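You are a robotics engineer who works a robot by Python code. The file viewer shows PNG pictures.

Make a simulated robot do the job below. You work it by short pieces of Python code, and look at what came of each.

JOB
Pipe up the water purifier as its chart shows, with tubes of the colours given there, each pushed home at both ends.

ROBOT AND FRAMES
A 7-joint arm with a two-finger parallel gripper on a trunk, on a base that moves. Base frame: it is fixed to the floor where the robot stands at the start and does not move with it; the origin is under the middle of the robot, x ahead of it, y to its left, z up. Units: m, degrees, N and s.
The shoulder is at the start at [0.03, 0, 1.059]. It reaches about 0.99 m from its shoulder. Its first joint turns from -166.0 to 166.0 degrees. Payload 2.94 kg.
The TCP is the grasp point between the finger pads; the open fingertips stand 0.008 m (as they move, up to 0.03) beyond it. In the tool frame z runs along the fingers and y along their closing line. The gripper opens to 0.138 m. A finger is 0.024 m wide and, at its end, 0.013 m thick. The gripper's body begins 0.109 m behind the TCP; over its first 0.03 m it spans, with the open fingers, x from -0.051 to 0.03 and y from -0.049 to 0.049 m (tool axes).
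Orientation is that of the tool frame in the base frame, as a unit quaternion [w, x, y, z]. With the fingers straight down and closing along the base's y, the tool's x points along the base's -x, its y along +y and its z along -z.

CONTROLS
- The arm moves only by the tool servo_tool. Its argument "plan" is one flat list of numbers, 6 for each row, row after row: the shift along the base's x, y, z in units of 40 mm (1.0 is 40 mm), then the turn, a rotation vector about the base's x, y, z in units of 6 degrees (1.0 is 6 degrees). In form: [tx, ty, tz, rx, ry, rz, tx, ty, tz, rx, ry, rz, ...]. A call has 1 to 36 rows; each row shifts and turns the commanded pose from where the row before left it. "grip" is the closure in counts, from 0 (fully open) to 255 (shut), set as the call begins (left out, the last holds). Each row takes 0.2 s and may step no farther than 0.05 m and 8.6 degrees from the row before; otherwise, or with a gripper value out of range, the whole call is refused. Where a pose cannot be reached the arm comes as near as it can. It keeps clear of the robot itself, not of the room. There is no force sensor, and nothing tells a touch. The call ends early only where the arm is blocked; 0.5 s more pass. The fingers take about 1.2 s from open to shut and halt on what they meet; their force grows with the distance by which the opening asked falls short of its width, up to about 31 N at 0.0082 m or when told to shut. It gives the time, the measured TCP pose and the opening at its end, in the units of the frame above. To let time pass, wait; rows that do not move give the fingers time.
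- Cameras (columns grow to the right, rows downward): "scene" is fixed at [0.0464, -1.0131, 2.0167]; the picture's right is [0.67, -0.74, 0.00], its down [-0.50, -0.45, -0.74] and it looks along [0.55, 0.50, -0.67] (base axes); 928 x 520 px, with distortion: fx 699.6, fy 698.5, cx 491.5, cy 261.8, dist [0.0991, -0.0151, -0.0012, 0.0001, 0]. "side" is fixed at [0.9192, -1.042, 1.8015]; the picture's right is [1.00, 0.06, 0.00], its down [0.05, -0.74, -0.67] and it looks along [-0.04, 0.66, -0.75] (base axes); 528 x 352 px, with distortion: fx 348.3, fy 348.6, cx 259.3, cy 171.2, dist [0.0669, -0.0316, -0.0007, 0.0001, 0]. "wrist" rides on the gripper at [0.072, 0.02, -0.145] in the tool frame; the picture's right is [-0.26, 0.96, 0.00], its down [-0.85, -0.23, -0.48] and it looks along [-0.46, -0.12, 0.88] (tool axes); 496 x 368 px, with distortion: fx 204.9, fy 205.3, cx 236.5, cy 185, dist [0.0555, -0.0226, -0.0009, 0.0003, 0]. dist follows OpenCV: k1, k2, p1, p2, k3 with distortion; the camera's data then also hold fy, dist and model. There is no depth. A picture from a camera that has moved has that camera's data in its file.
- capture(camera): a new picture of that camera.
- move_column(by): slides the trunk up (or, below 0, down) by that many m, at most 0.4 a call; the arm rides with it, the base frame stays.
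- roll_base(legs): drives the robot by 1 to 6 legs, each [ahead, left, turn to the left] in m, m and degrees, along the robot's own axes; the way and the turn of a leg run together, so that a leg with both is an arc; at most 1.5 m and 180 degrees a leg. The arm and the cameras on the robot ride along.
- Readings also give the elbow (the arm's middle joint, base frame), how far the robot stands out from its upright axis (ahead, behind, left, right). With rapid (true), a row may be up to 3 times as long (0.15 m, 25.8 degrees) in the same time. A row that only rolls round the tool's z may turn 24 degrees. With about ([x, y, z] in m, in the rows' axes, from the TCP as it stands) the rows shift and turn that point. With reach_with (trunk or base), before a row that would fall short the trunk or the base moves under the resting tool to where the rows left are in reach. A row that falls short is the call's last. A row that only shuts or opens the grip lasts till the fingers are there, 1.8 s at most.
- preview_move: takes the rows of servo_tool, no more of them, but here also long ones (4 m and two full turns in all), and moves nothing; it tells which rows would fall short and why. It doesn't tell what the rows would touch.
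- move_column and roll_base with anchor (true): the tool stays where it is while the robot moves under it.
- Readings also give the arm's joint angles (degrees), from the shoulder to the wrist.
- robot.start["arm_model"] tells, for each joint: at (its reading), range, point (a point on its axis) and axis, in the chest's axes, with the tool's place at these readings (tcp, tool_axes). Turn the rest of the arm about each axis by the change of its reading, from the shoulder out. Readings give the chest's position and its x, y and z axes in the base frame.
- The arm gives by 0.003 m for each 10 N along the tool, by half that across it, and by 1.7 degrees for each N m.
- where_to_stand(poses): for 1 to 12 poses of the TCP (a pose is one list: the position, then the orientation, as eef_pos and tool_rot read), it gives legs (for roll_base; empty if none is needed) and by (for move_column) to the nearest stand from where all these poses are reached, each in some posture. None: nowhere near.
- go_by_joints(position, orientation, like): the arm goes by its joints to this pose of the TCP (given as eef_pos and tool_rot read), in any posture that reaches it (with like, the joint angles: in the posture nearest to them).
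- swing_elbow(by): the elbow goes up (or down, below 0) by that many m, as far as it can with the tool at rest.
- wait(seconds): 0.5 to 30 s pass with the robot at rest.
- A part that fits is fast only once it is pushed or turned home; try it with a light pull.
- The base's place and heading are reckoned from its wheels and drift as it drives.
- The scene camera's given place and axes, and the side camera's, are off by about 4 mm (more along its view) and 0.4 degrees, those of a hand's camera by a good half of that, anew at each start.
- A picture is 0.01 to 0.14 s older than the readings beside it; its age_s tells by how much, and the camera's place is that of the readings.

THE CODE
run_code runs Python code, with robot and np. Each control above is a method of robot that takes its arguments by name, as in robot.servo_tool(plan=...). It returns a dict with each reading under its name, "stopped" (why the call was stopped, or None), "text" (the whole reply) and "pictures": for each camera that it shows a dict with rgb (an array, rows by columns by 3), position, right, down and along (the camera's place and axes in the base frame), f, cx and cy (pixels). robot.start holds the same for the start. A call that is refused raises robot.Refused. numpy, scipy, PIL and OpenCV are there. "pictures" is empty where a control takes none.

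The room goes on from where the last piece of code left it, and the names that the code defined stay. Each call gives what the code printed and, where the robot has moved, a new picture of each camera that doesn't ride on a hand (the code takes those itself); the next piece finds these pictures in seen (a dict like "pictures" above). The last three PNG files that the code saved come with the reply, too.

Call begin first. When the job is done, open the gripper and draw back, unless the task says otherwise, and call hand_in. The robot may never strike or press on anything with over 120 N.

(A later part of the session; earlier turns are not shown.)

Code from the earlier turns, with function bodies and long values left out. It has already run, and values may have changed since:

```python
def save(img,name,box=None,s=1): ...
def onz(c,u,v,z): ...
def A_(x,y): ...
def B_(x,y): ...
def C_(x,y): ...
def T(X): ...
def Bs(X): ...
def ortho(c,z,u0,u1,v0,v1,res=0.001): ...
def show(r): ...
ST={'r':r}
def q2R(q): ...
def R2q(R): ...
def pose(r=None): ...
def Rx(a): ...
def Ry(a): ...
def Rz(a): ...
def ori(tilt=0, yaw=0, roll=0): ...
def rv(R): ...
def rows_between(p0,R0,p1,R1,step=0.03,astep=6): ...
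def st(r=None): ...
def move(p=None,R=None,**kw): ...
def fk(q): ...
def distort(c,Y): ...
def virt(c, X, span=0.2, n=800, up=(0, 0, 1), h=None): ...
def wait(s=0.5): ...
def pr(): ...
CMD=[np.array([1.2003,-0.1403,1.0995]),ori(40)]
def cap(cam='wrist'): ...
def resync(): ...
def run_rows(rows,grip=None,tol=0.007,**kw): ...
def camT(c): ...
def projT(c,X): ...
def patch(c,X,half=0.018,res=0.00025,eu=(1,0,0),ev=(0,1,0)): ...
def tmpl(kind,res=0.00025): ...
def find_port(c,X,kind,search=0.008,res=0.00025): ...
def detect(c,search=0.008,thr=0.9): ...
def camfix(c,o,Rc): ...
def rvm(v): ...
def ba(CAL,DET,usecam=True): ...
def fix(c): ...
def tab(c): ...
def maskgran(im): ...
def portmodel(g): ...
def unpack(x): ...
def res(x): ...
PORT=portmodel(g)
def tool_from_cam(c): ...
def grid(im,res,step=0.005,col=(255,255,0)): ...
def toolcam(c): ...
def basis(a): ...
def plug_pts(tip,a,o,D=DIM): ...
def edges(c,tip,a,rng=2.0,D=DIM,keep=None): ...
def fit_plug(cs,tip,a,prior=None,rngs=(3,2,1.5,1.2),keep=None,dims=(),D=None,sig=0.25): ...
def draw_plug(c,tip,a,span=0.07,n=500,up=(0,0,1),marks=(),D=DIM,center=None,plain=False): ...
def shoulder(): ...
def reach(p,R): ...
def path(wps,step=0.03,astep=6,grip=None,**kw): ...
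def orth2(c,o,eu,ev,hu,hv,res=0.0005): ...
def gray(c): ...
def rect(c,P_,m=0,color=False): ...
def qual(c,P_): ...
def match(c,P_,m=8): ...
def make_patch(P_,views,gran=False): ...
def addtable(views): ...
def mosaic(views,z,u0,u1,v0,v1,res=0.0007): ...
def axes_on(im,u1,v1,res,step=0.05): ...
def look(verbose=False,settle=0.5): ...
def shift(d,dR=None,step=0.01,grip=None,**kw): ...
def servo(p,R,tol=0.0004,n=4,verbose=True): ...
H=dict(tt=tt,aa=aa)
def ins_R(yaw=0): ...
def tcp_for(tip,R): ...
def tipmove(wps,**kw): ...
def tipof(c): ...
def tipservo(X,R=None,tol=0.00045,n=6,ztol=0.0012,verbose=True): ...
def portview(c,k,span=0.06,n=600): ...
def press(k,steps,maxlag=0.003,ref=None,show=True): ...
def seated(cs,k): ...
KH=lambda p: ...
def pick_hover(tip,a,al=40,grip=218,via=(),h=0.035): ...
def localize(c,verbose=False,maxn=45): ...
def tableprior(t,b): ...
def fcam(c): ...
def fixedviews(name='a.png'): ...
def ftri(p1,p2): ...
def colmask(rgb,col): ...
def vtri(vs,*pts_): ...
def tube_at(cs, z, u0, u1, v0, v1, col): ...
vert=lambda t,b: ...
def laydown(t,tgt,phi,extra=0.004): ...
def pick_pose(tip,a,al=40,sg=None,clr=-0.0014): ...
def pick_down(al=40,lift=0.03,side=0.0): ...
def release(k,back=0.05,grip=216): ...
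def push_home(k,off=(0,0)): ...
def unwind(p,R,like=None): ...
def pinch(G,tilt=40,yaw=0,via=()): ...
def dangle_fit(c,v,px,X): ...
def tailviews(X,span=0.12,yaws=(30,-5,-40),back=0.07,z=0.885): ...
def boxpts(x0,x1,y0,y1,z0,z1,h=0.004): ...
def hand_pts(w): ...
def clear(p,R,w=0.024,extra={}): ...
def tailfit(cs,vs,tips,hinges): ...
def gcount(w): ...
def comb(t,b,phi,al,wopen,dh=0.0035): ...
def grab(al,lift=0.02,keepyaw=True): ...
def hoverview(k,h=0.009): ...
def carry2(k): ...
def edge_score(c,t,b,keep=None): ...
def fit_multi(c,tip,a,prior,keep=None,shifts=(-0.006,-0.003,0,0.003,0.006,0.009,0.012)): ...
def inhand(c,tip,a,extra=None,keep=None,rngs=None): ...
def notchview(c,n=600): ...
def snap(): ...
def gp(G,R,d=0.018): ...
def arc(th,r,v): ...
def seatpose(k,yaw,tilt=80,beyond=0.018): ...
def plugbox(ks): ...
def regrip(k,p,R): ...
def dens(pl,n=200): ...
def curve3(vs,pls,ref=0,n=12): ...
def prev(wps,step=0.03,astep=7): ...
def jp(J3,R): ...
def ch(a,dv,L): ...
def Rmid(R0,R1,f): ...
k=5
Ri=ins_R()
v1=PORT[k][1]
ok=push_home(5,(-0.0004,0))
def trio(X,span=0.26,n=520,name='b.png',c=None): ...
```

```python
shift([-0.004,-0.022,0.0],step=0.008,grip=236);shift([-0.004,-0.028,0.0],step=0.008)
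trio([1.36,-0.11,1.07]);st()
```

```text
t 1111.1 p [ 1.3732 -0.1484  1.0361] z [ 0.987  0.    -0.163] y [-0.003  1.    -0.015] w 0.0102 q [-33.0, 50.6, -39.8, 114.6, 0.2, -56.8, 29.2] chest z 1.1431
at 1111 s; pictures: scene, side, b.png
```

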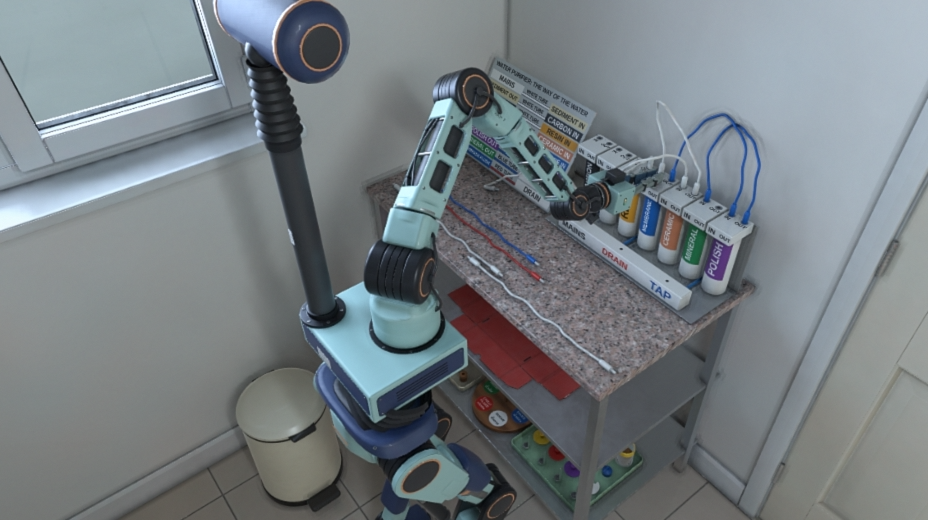

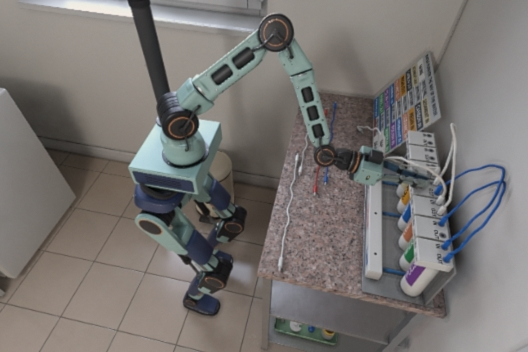

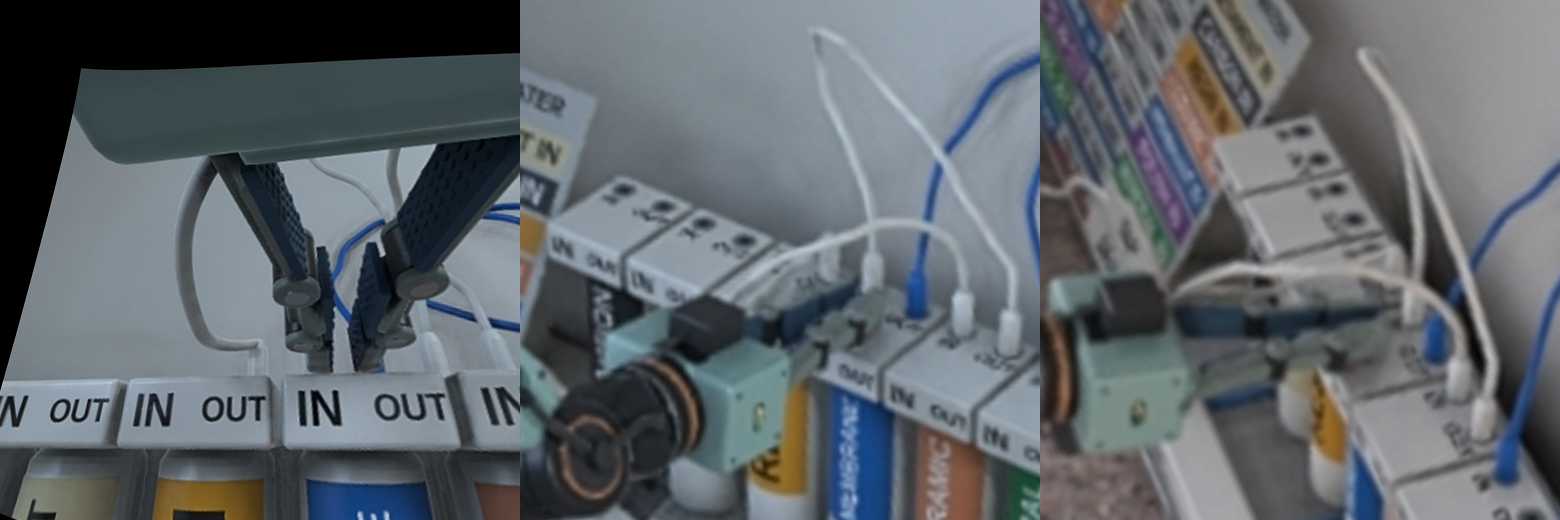

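```python
shift([-0.012,-0.03,-0.002],step=0.008);shift([-0.025,-0.02,0.0],step=0.008)
trio([1.36,-0.12,1.07]);st()
```

```text
t 1114.5 p [ 1.3329 -0.1975  1.0333] z [ 0.987  0.    -0.163] y [-0.003  1.    -0.015] w 0.0102 q [-28.7, 49.8, -41.4, 121.3, -5.6, -65.1, 31.5] chest z 1.1448
at 1114 s; pictures: scene, side, b.png
```

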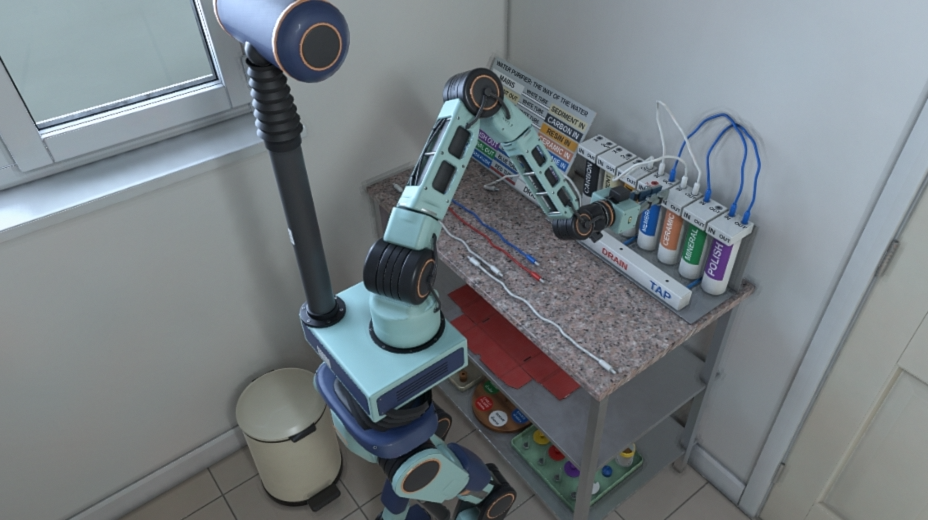

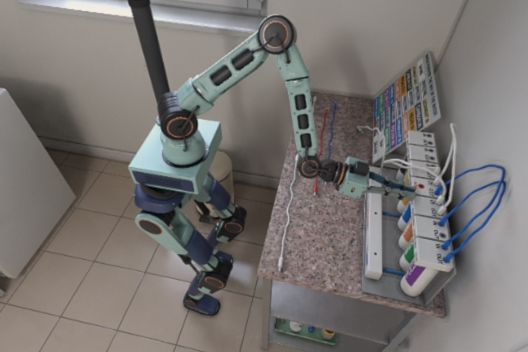

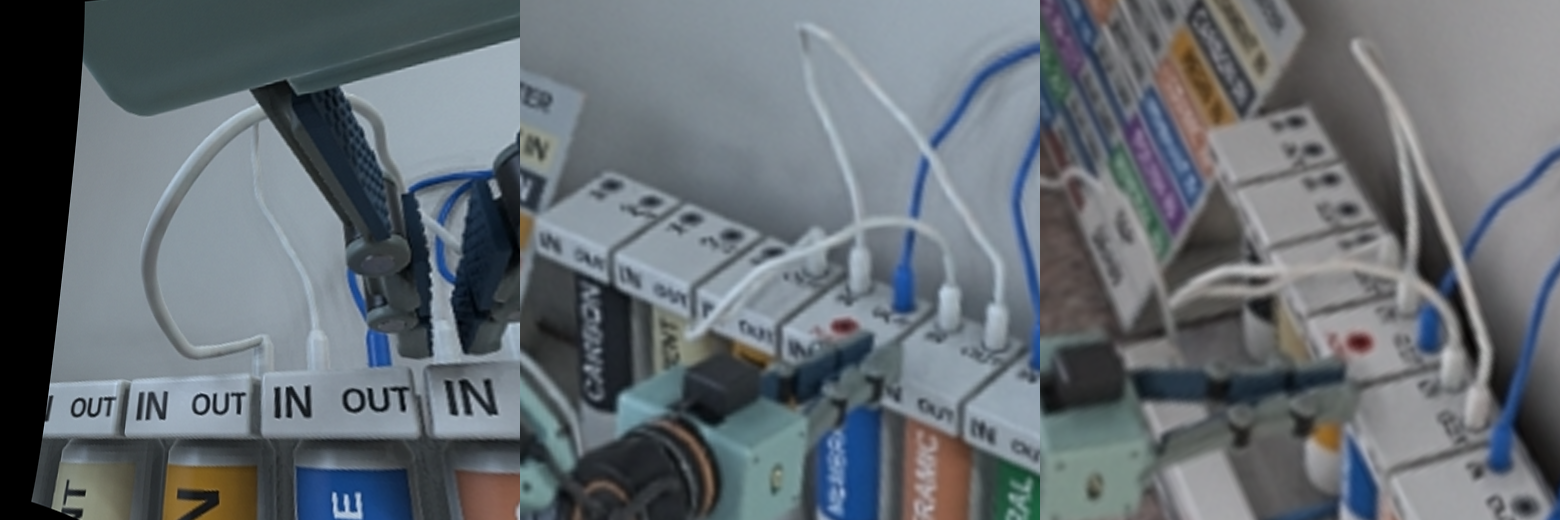

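```python
for yw in (15,12,-12,-15):
    p_,R_=seatpose(8,yw);print(yw,clear(p_,R_,0.019,plugbox([7,9])),clear(p_,R_,0.013,plugbox([7,9]))['finger'])
p8,R8=seatpose(8,12)
path([(p8-0.06*R8[:,2]+[0,0,0.003],R8)],step=0.012,astep=4,grip=220);c=look(True)
c=regrip(8,p8,R8);print(c['w'])
trio([1.38,-0.16,1.07],name='c.png',c=c);st()
```

```text
15 {'finger': '3 plug9, table 219', 'body': '52 heads, table 220', 'cam': '90 heads, table 150'} 4 plug9, table 219
12 {'finger': '4 plug9, table 219', 'body': '56 heads, table 220', 'cam': '92 heads, table 150'} 4 heads, table 219
-12 {'finger': '4 plug7, table 219', 'body': '56 heads, table 220', 'cam': '82 heads, table 150'} 4 heads, table 219
-15 {'finger': '3 plug7, table 219', 'body': '52 heads, table 220', 'cam': '77 heads, table 150'} 4 plug7, table 219
fix n 10 shift [0.85 0.13 2.17] [ 0.04 -0.01 -0.  ] rms 0.78 sd [0.1  0.14 0.13]
at [0.72 0.73 0.35]
at [ 0.03 -0.11 -0.72]
w 0.0132 closed [ 0.18 -0.26 -0.64]
0.0132
t 1121.9 p [ 1.4074 -0.2091  1.034 ] z [ 0.965  0.202 -0.171] y [-0.205  0.979 -0.003] w 0.0132 q [-17.5, 55.5, -40.8, 103.4, -24.5, -65.4, 41.8] chest z 1.1446
at 1122 s; pictures: scene, side, b.png, c.png
```

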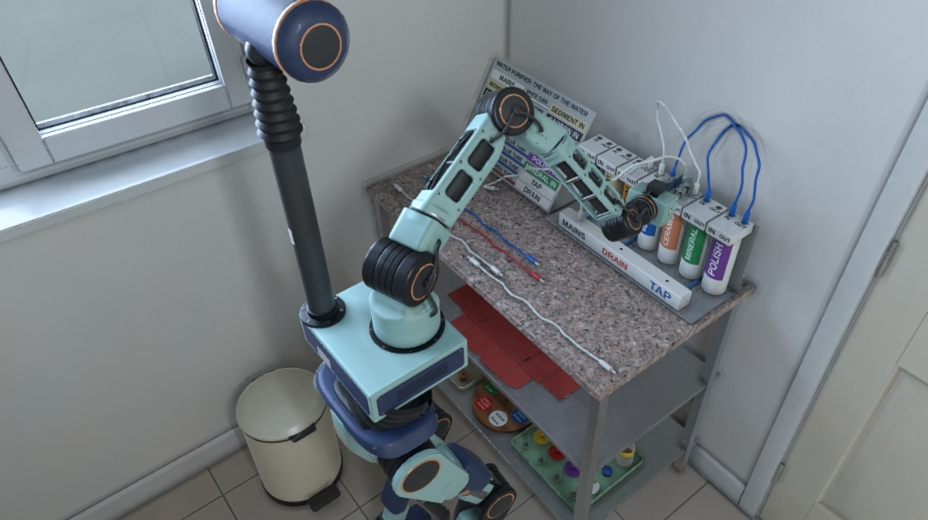

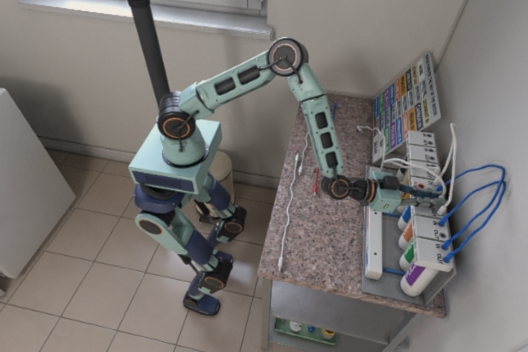

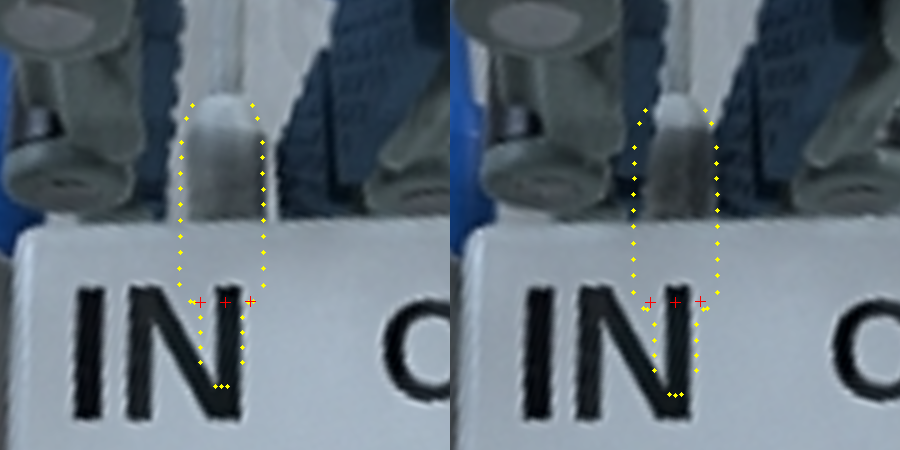

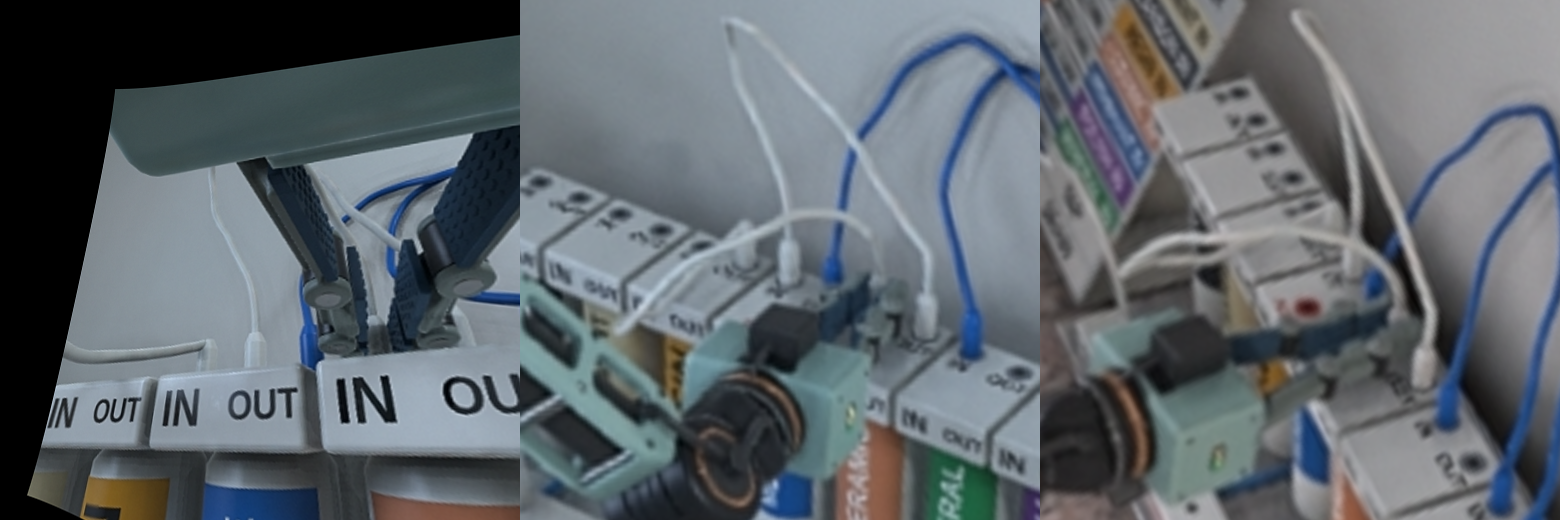

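```python
def spin(k,ang):
    c=ST['c'];ax=PORT[k]+(CMD[0]-c['p'])*[1,1,0];n=int(np.ceil(abs(ang)/3));p,R=CMD
    path([(ax+Rz(ang*i/n)@(p-ax),Rz(ang*i/n)@R) for i in range(1,n+1)],step=0.01,astep=3.1)
shift([0,0,-0.0008]);c=look();spin(8,-20);c=trio([1.38,-0.16,1.07],name='c.png');t,b=tipof(c);print((t-PORT[8])*1000,ST['err']);st()
```

```text
[ -0.0005  -0.1007 -14.0027] (array([ 0.0012,  0.0002, -0.0013]), array([-0.3956,  0.0129, -0.3063]))
t 1125.1 p [ 1.4078 -0.2005  1.0342] z [ 0.975 -0.142 -0.173] y [ 0.143  0.99  -0.005] w 0.0132 q [-31.2, 54.9, -42.2, 106.7, 6.3, -48.3, 30.5] chest z 1.145
at 1125 s; pictures: scene, side, c.png
```

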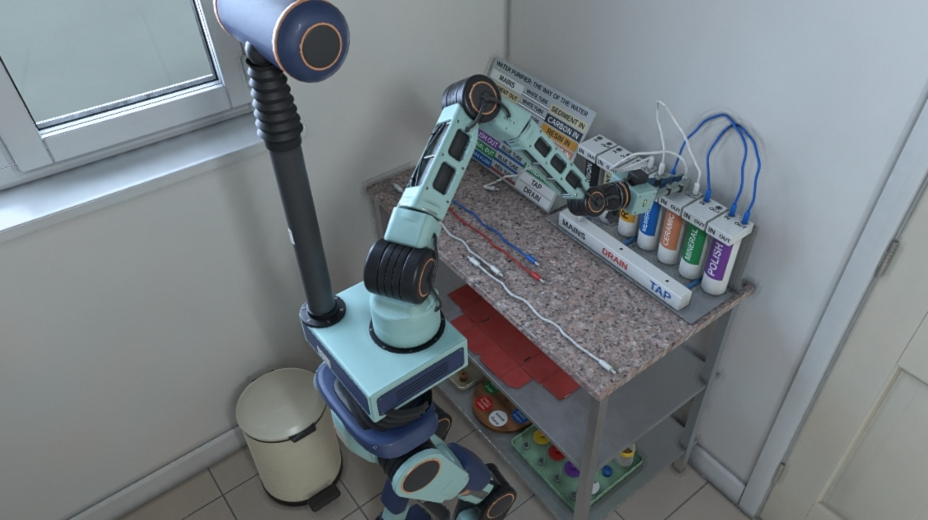

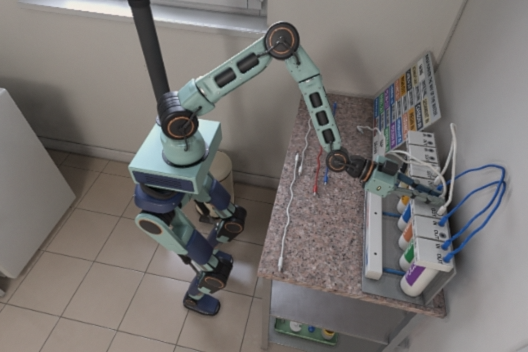

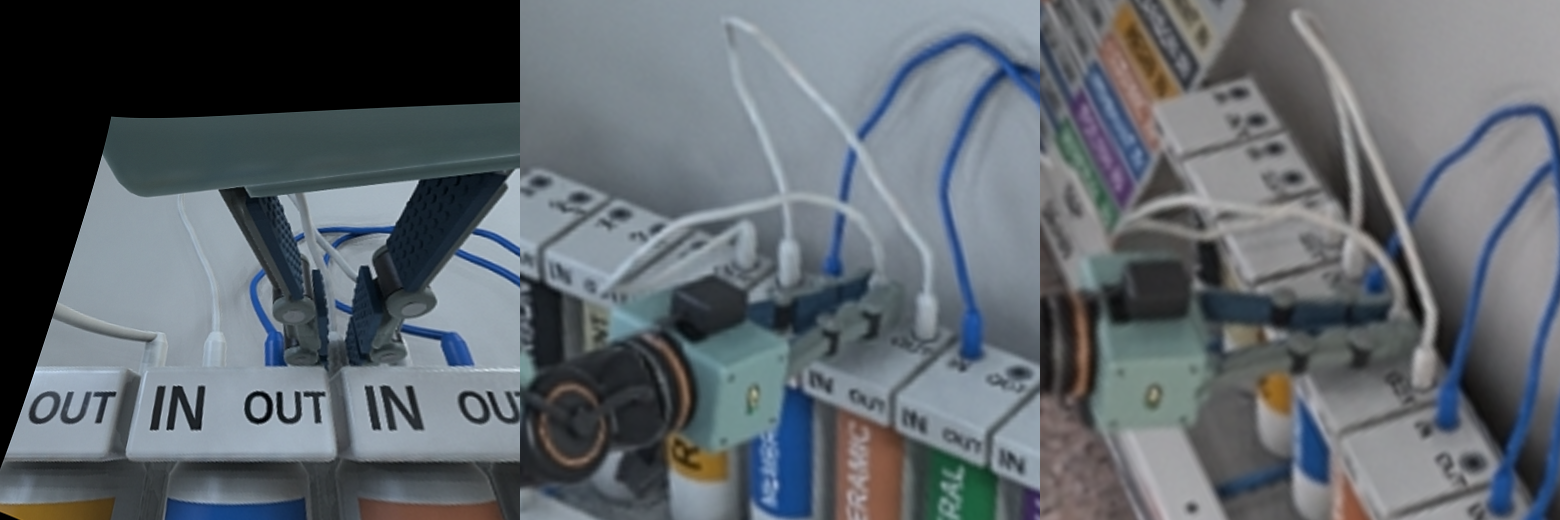

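```python
shift([0,0,0.0008]);run_rows([[0]*6]*2,grip=220);c=look();spin(8,20);c=trio([1.38,-0.16,1.07],name='c.png');print(((c['p']-p8)*1000).round(1));st()
```

```text
[-0.7  0.9  1.2]
t 1130.4 p [ 1.4056 -0.2073  1.0368] z [ 0.964  0.208 -0.168] y [-0.212  0.977 -0.007] w 0.0185 q [-16.9, 55.0, -40.1, 103.5, -24.9, -65.7, 41.0] chest z 1.145
at 1130 s; pictures: scene, side, c.png
```

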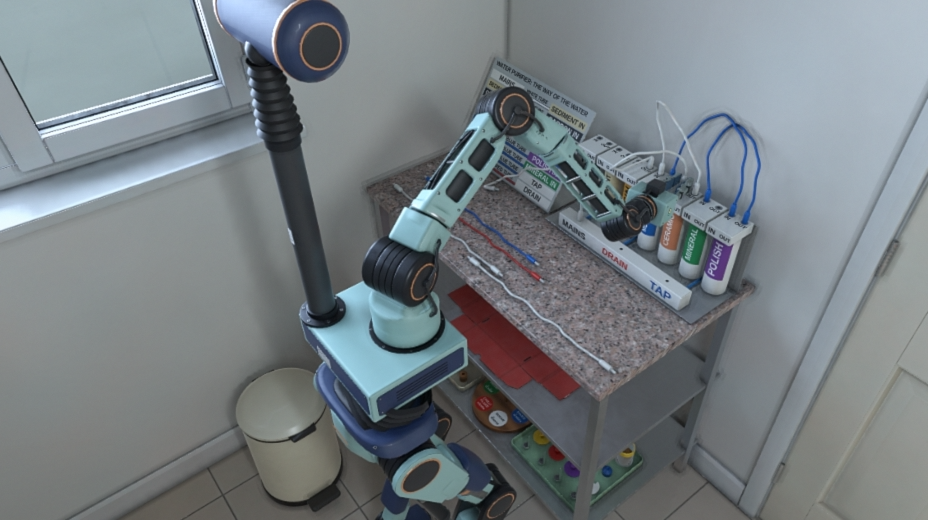

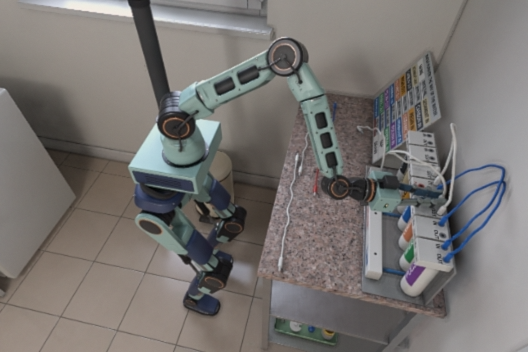

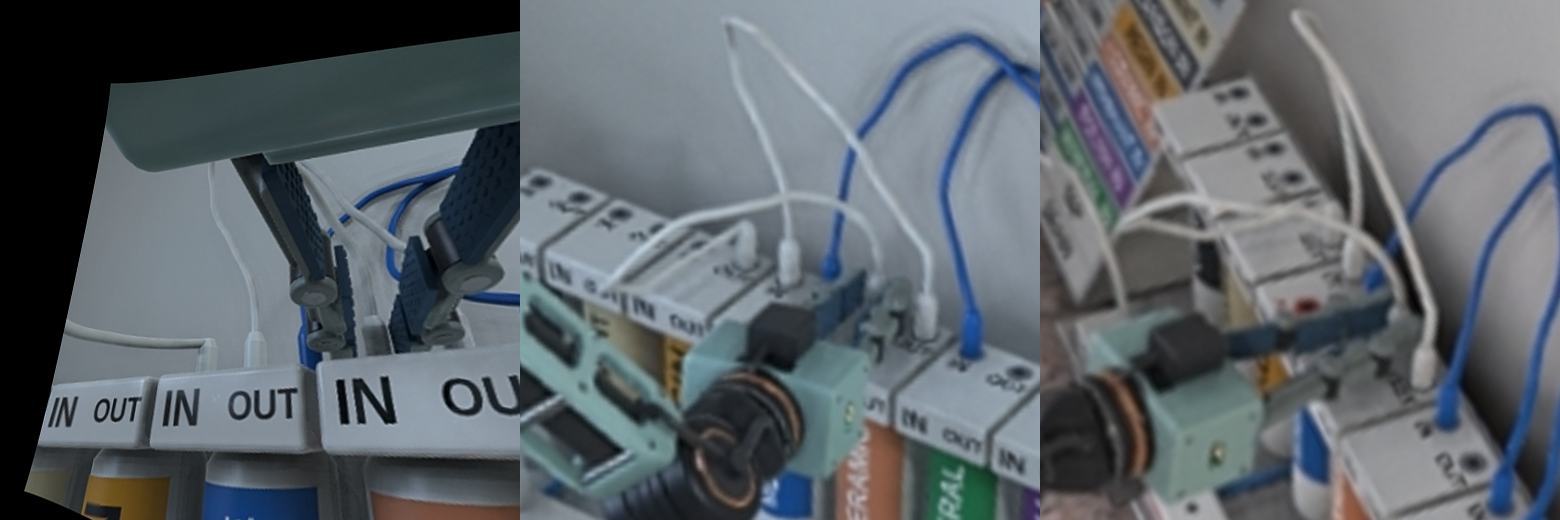

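```python
def strokes(k,p,n,ang,X,span=0.34):
    sv=[]
    for i in range(n):
        c=ST['c']
        if np.linalg.norm(c['p']-p)>0.0009: shift((p-c['p'])*0.8);c=look()
        run_rows([[0]*6]*3,grip=255);shift([0,0,-0.0008]);c=look();assert 0.011<c['w']<0.0143,c['w']
        spin(k,ang);shift([0,0,0.0008]);run_rows([[0]*6]*2,grip=220);c=look();spin(k,-ang);c=look()
        sv.append(np.vstack([virt(fcam(cap(n_)),X,span,400)['rgb'] for n_ in('scene','side')]))
    save(np.hstack(sv),'c.png')
strokes(8,p8,3,-22,[1.39,-0.12,1.10]);st()
```

```text
t 1158.6 p [ 1.4072 -0.2099  1.036 ] z [ 0.964  0.204 -0.171] y [-0.208  0.978 -0.006] w 0.0181 q [-16.1, 54.5, -39.0, 103.4, -25.0, -65.1, 40.2] chest z 1.1443
at 1159 s; pictures: scene, side, c.png
```

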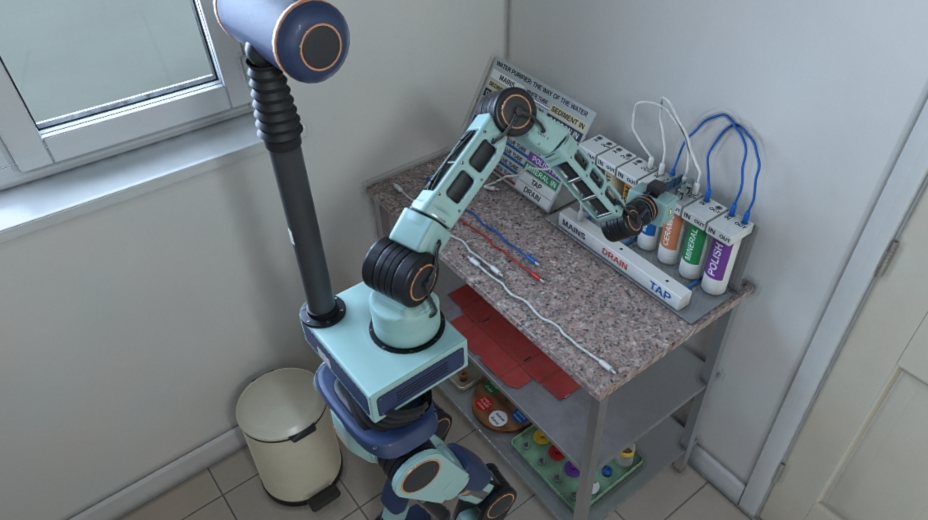

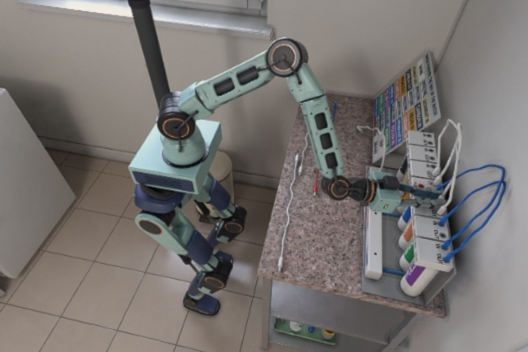

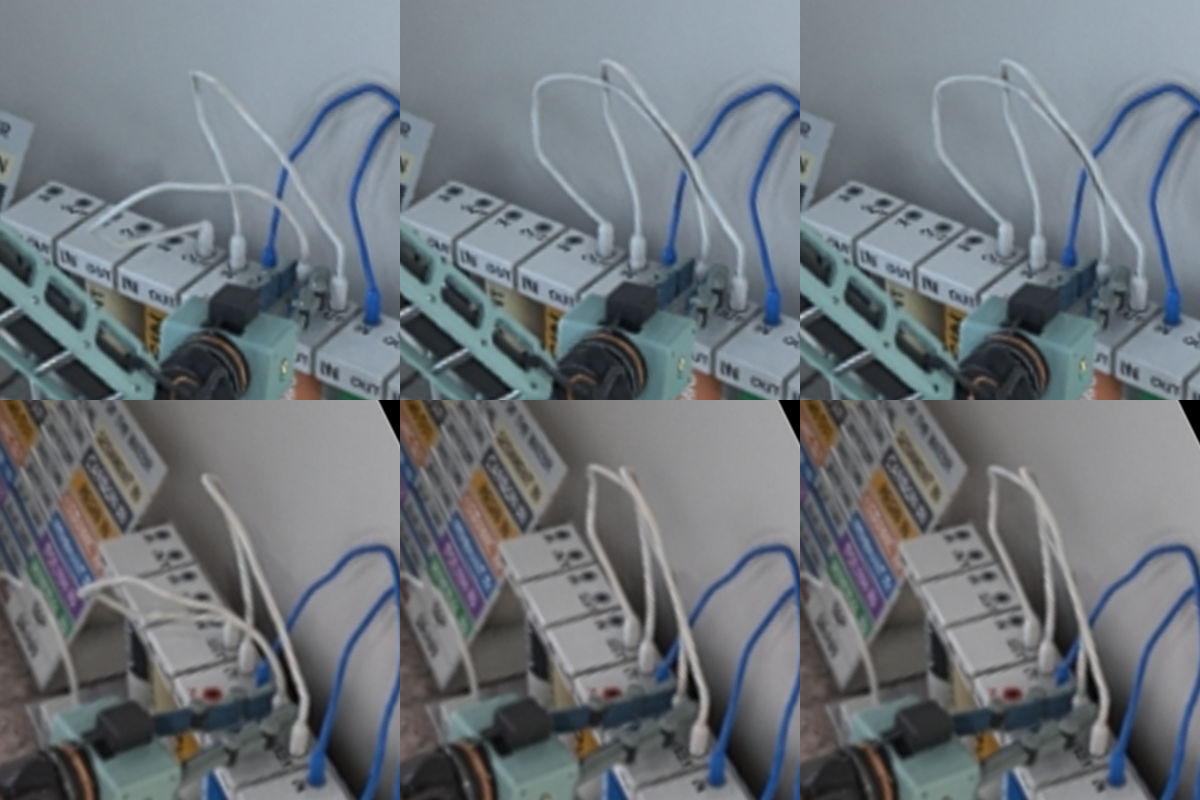

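```python
strokes(8,p8,2,-22,[1.43,-0.12,1.12]);st()
```

```text
t 1177.2 p [ 1.4078 -0.2087  1.036 ] z [ 0.964  0.204 -0.171] y [-0.208  0.978 -0.006] w 0.0185 q [-15.2, 54.2, -37.7, 103.3, -25.3, -64.8, 39.3] chest z 1.1447
at 1177 s; pictures: scene, side, c.png
```

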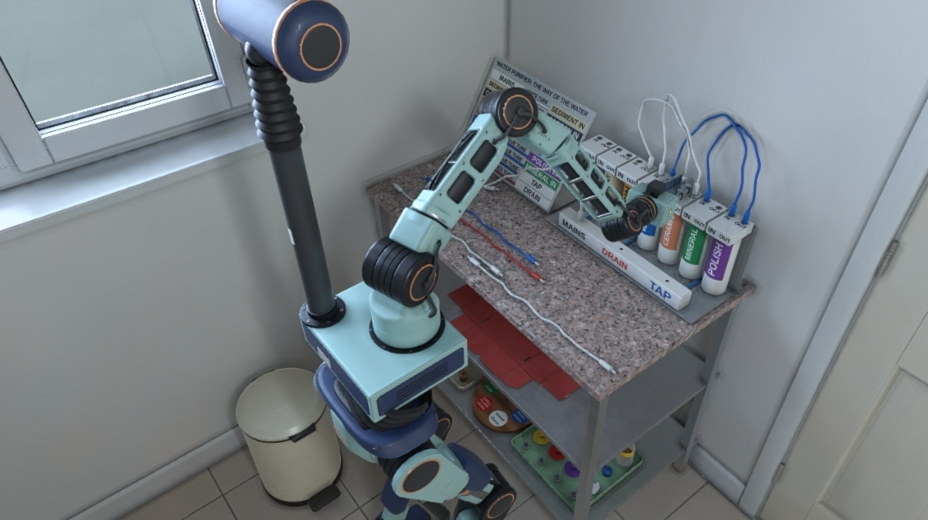

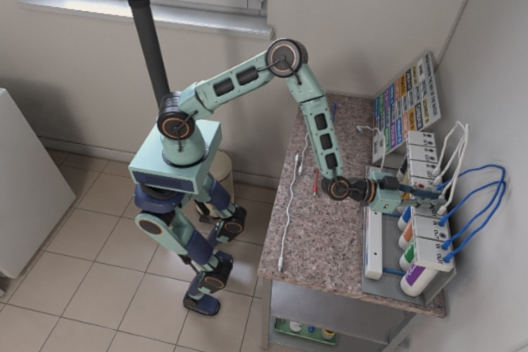

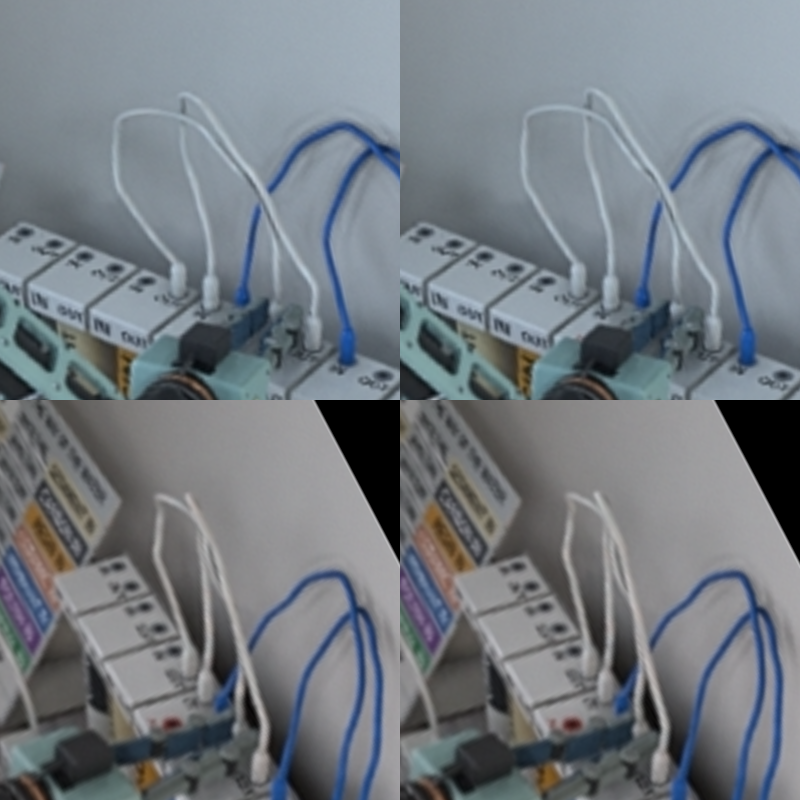

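```python
def repress(k):
    run_rows([[0]*6]*3,grip=255);c=look();H.update(tt=c['R'].T@(PORT[k]-[0,0,0.014]-c['p']),aa=c['R'].T@np.array([0,0,-1.]))
    c,lag=press(k,[0.003,0.003,0.0015,0.0015,0.001,0.001,0.001,0.001],maxlag=0.0086,show=False)
    shift([0,0,lag-0.0006],tol=0.016);run_rows([[0]*6]*2,grip=220)
repress(8)
shift(-0.03*CMD[1][:,2]+[0,0,0.002],step=0.008)
p9,R9=seatpose(9,12)
path([(p9-0.035*R9[:,2]+[0,0,0.003],R9)],step=0.012,grip=220);c=look()
c=regrip(9,p9,R9);run_rows([[0]*6]*2,grip=220);c=look()
strokes(9,p9,3,-22,[1.43,-0.12,1.12]);st()
```

```text
tip-port [ -0.03  -0.07 -14.01] lag 2.99 tilt [0.3  0.04] 0.013 n 5
  tip-port [  0.13  -0.02 -14.05] lag 5.95 tilt [0.5  0.09] 0.013 n 5
  tip-port [  0.17  -0.02 -13.98] lag 7.52 tilt [0.75 0.18] 0.013 n 5
  tip-port [  0.15  -0.05 -14.07] lag 8.92 tilt [0.78 0.19] 0.013 n 5
at [ 0.92 -0.08  1.04]
at [-0.46 -0.25 -0.92]
w 0.0132 closed [-0.36 -0.31 -0.81]
t 1220.7 p [ 1.4078 -0.2424  1.0363] z [ 0.964  0.201 -0.175] y [-0.205  0.979 -0.006] w 0.0189 q [-10.9, 54.6, -37.6, 101.5, -28.9, -65.9, 40.8] chest z 1.1429
at 1221 s; pictures: scene, side, b.png, c.png
```

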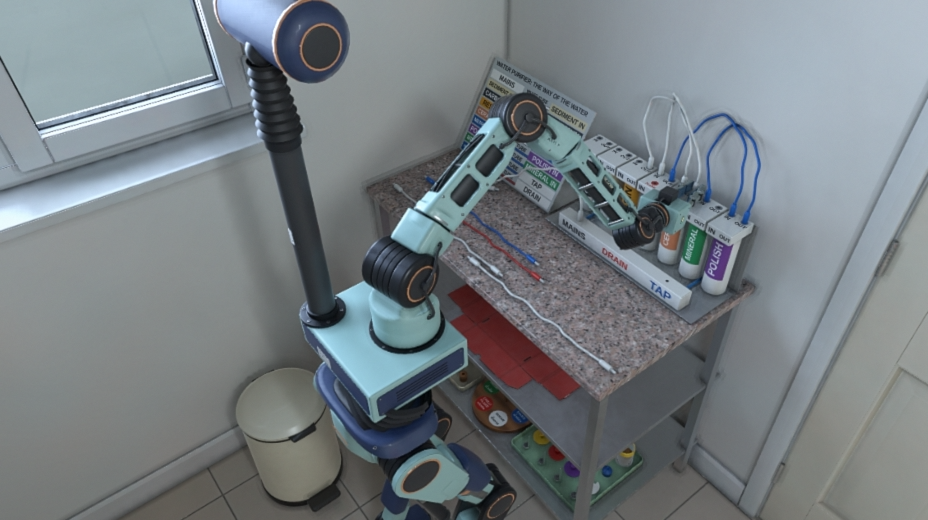

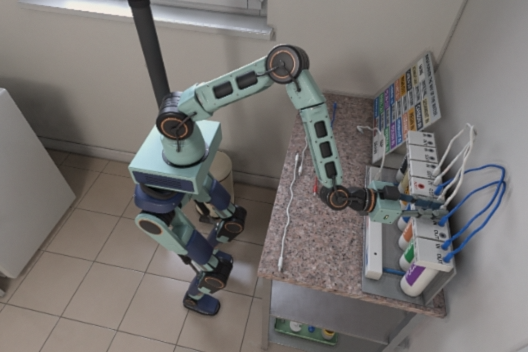

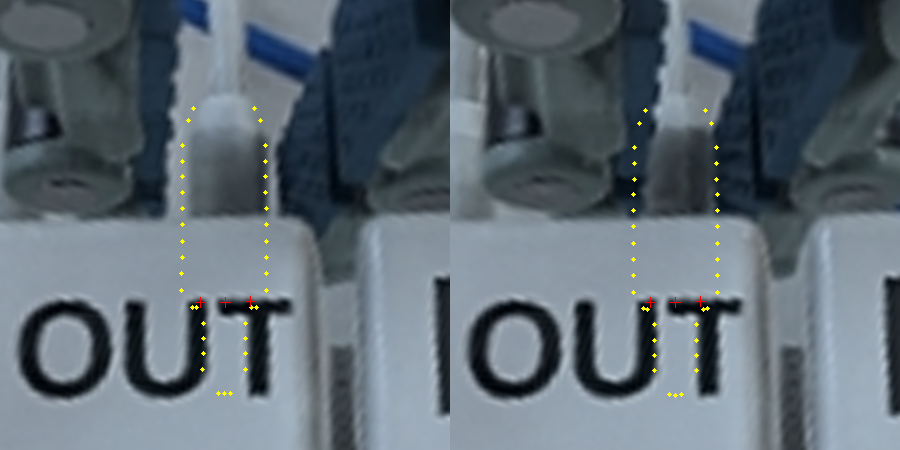

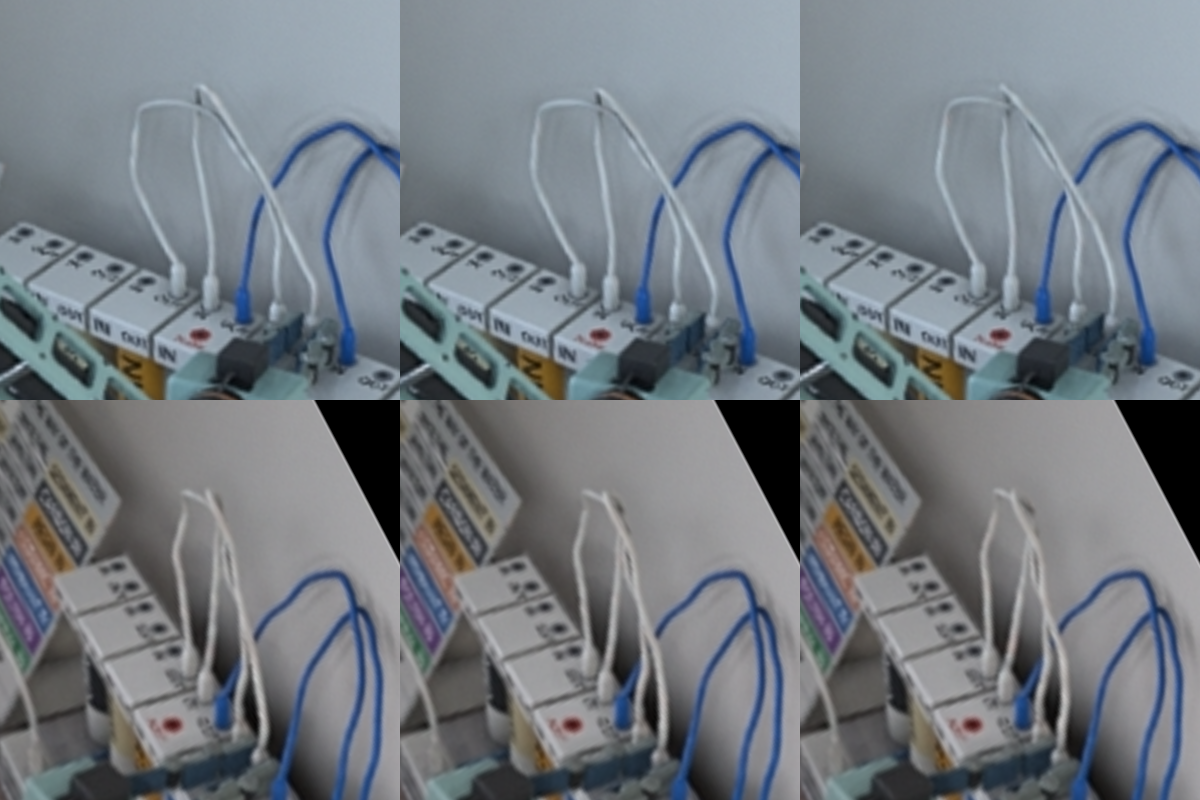

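```python
repress(9)
shift(-0.04*CMD[1][:,2]+[0,0,0.004],step=0.01)
path([([1.30,-0.24,1.085],ori(66,5)),([1.20,-0.24,1.11],ori(40,0))],step=0.025,astep=6)
unwind([1.10,-0.25,1.10],ori(15,0))
s_,d_=fixedviews();vs=[virt(s_,[1.29,0.12,0.92],0.42,700),virt(d_,[1.29,0.12,0.92],0.42,700)];save(np.hstack([v['rgb'] for v in vs]),'b.png')
```

```text
tip-port [  0.06   0.02 -14.04] lag 2.96 tilt [0.34 0.03] 0.0132 n 6
  tip-port [  0.12   0.03 -14.  ] lag 6.00 tilt [0.72 0.14] 0.0132 n 6
  tip-port [  0.15   0.01 -14.1 ] lag 7.41 tilt [0.98 0.17] 0.0132 n 6
  tip-port [  0.1   -0.01 -13.93] lag 9.07 tilt [1.21 0.2 ] 0.0132 n 6
t 1235.7 p [ 1.1006 -0.2499  1.1   ] z [ 0.259  0.001 -0.966] y [0.003 1.    0.002] w 0.0187 q [28.9, 2.9, 14.2, 116.1, 4.2, 46.7, -16.7] chest z 1.1446
at 1236 s; pictures: scene, side, a.png, b.png
```

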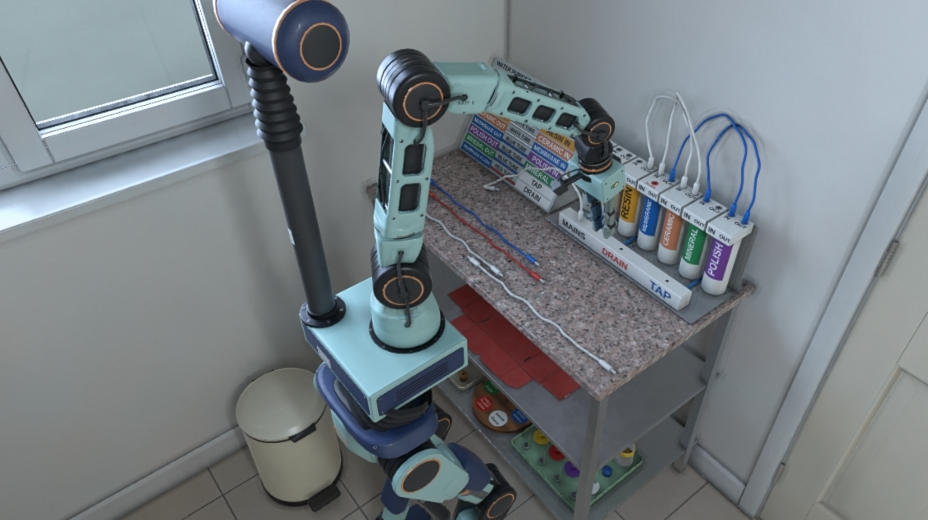

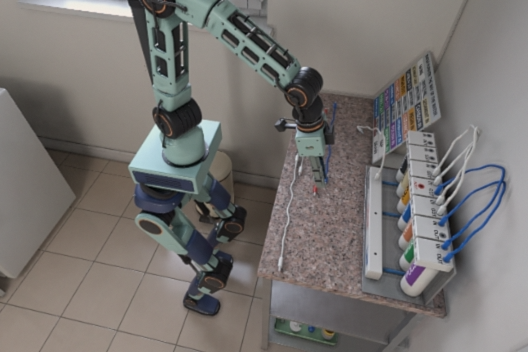

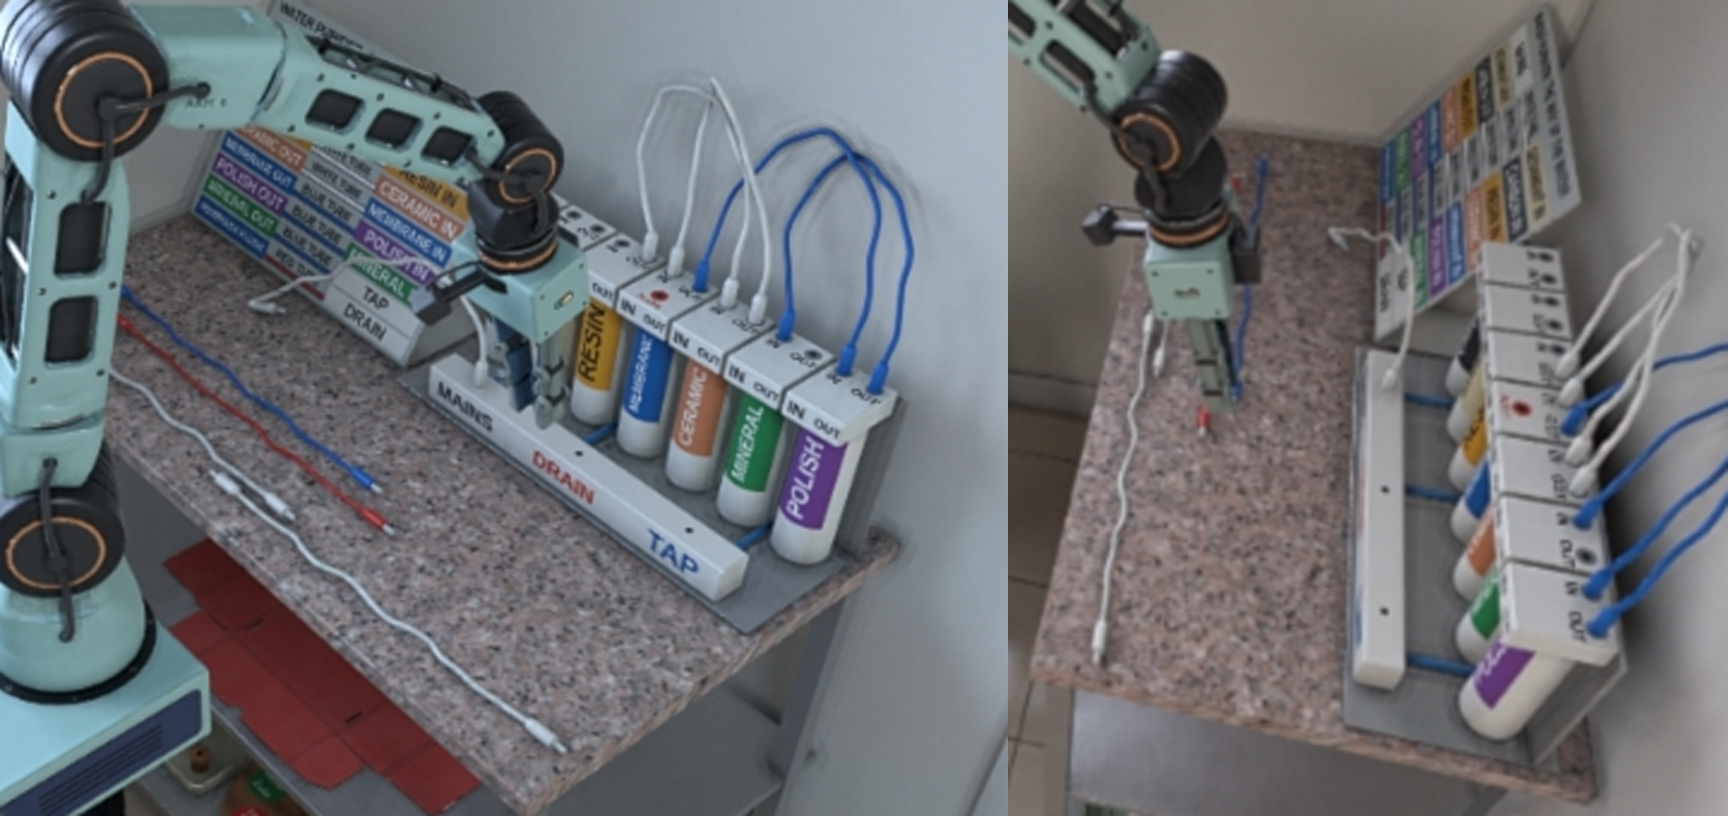

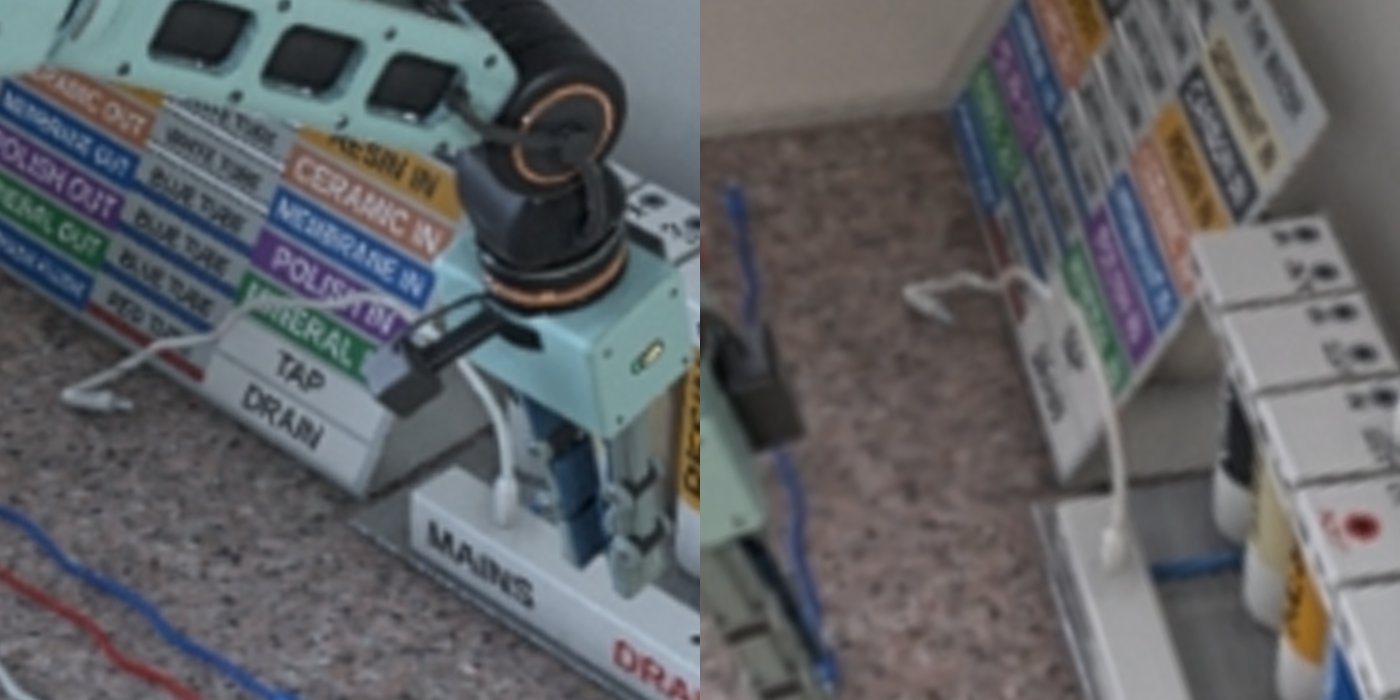

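```python
c=pick_hover([1.029,-0.399,0.8085],[-0.02,-1,0],40,via=[([1.07,-0.30,1.04],ori(-5,45)),([1.035,-0.36,0.96],ori(-30,85))]);st()
```

```text
fix n 12 shift [0.32 0.09 0.51] [ 0.01 -0.01  0.01] rms 0.56 sd [0.19 0.18 0.26]
plug [ 1.0296 -0.3991  0.8085] [ 0.0281 -0.9996  0.0046] rms 0.76 [39]
t 1240.8 p [ 1.0297 -0.3554  0.8629] z [-0.009 -0.641 -0.768] y [-1.     0.015 -0.001] w 0.0199 q [11.5, 38.6, 7.7, 128.0, -80.1, 45.4, -19.8] chest z 1.1446
at 1241 s; pictures: scene, side, b.png
```

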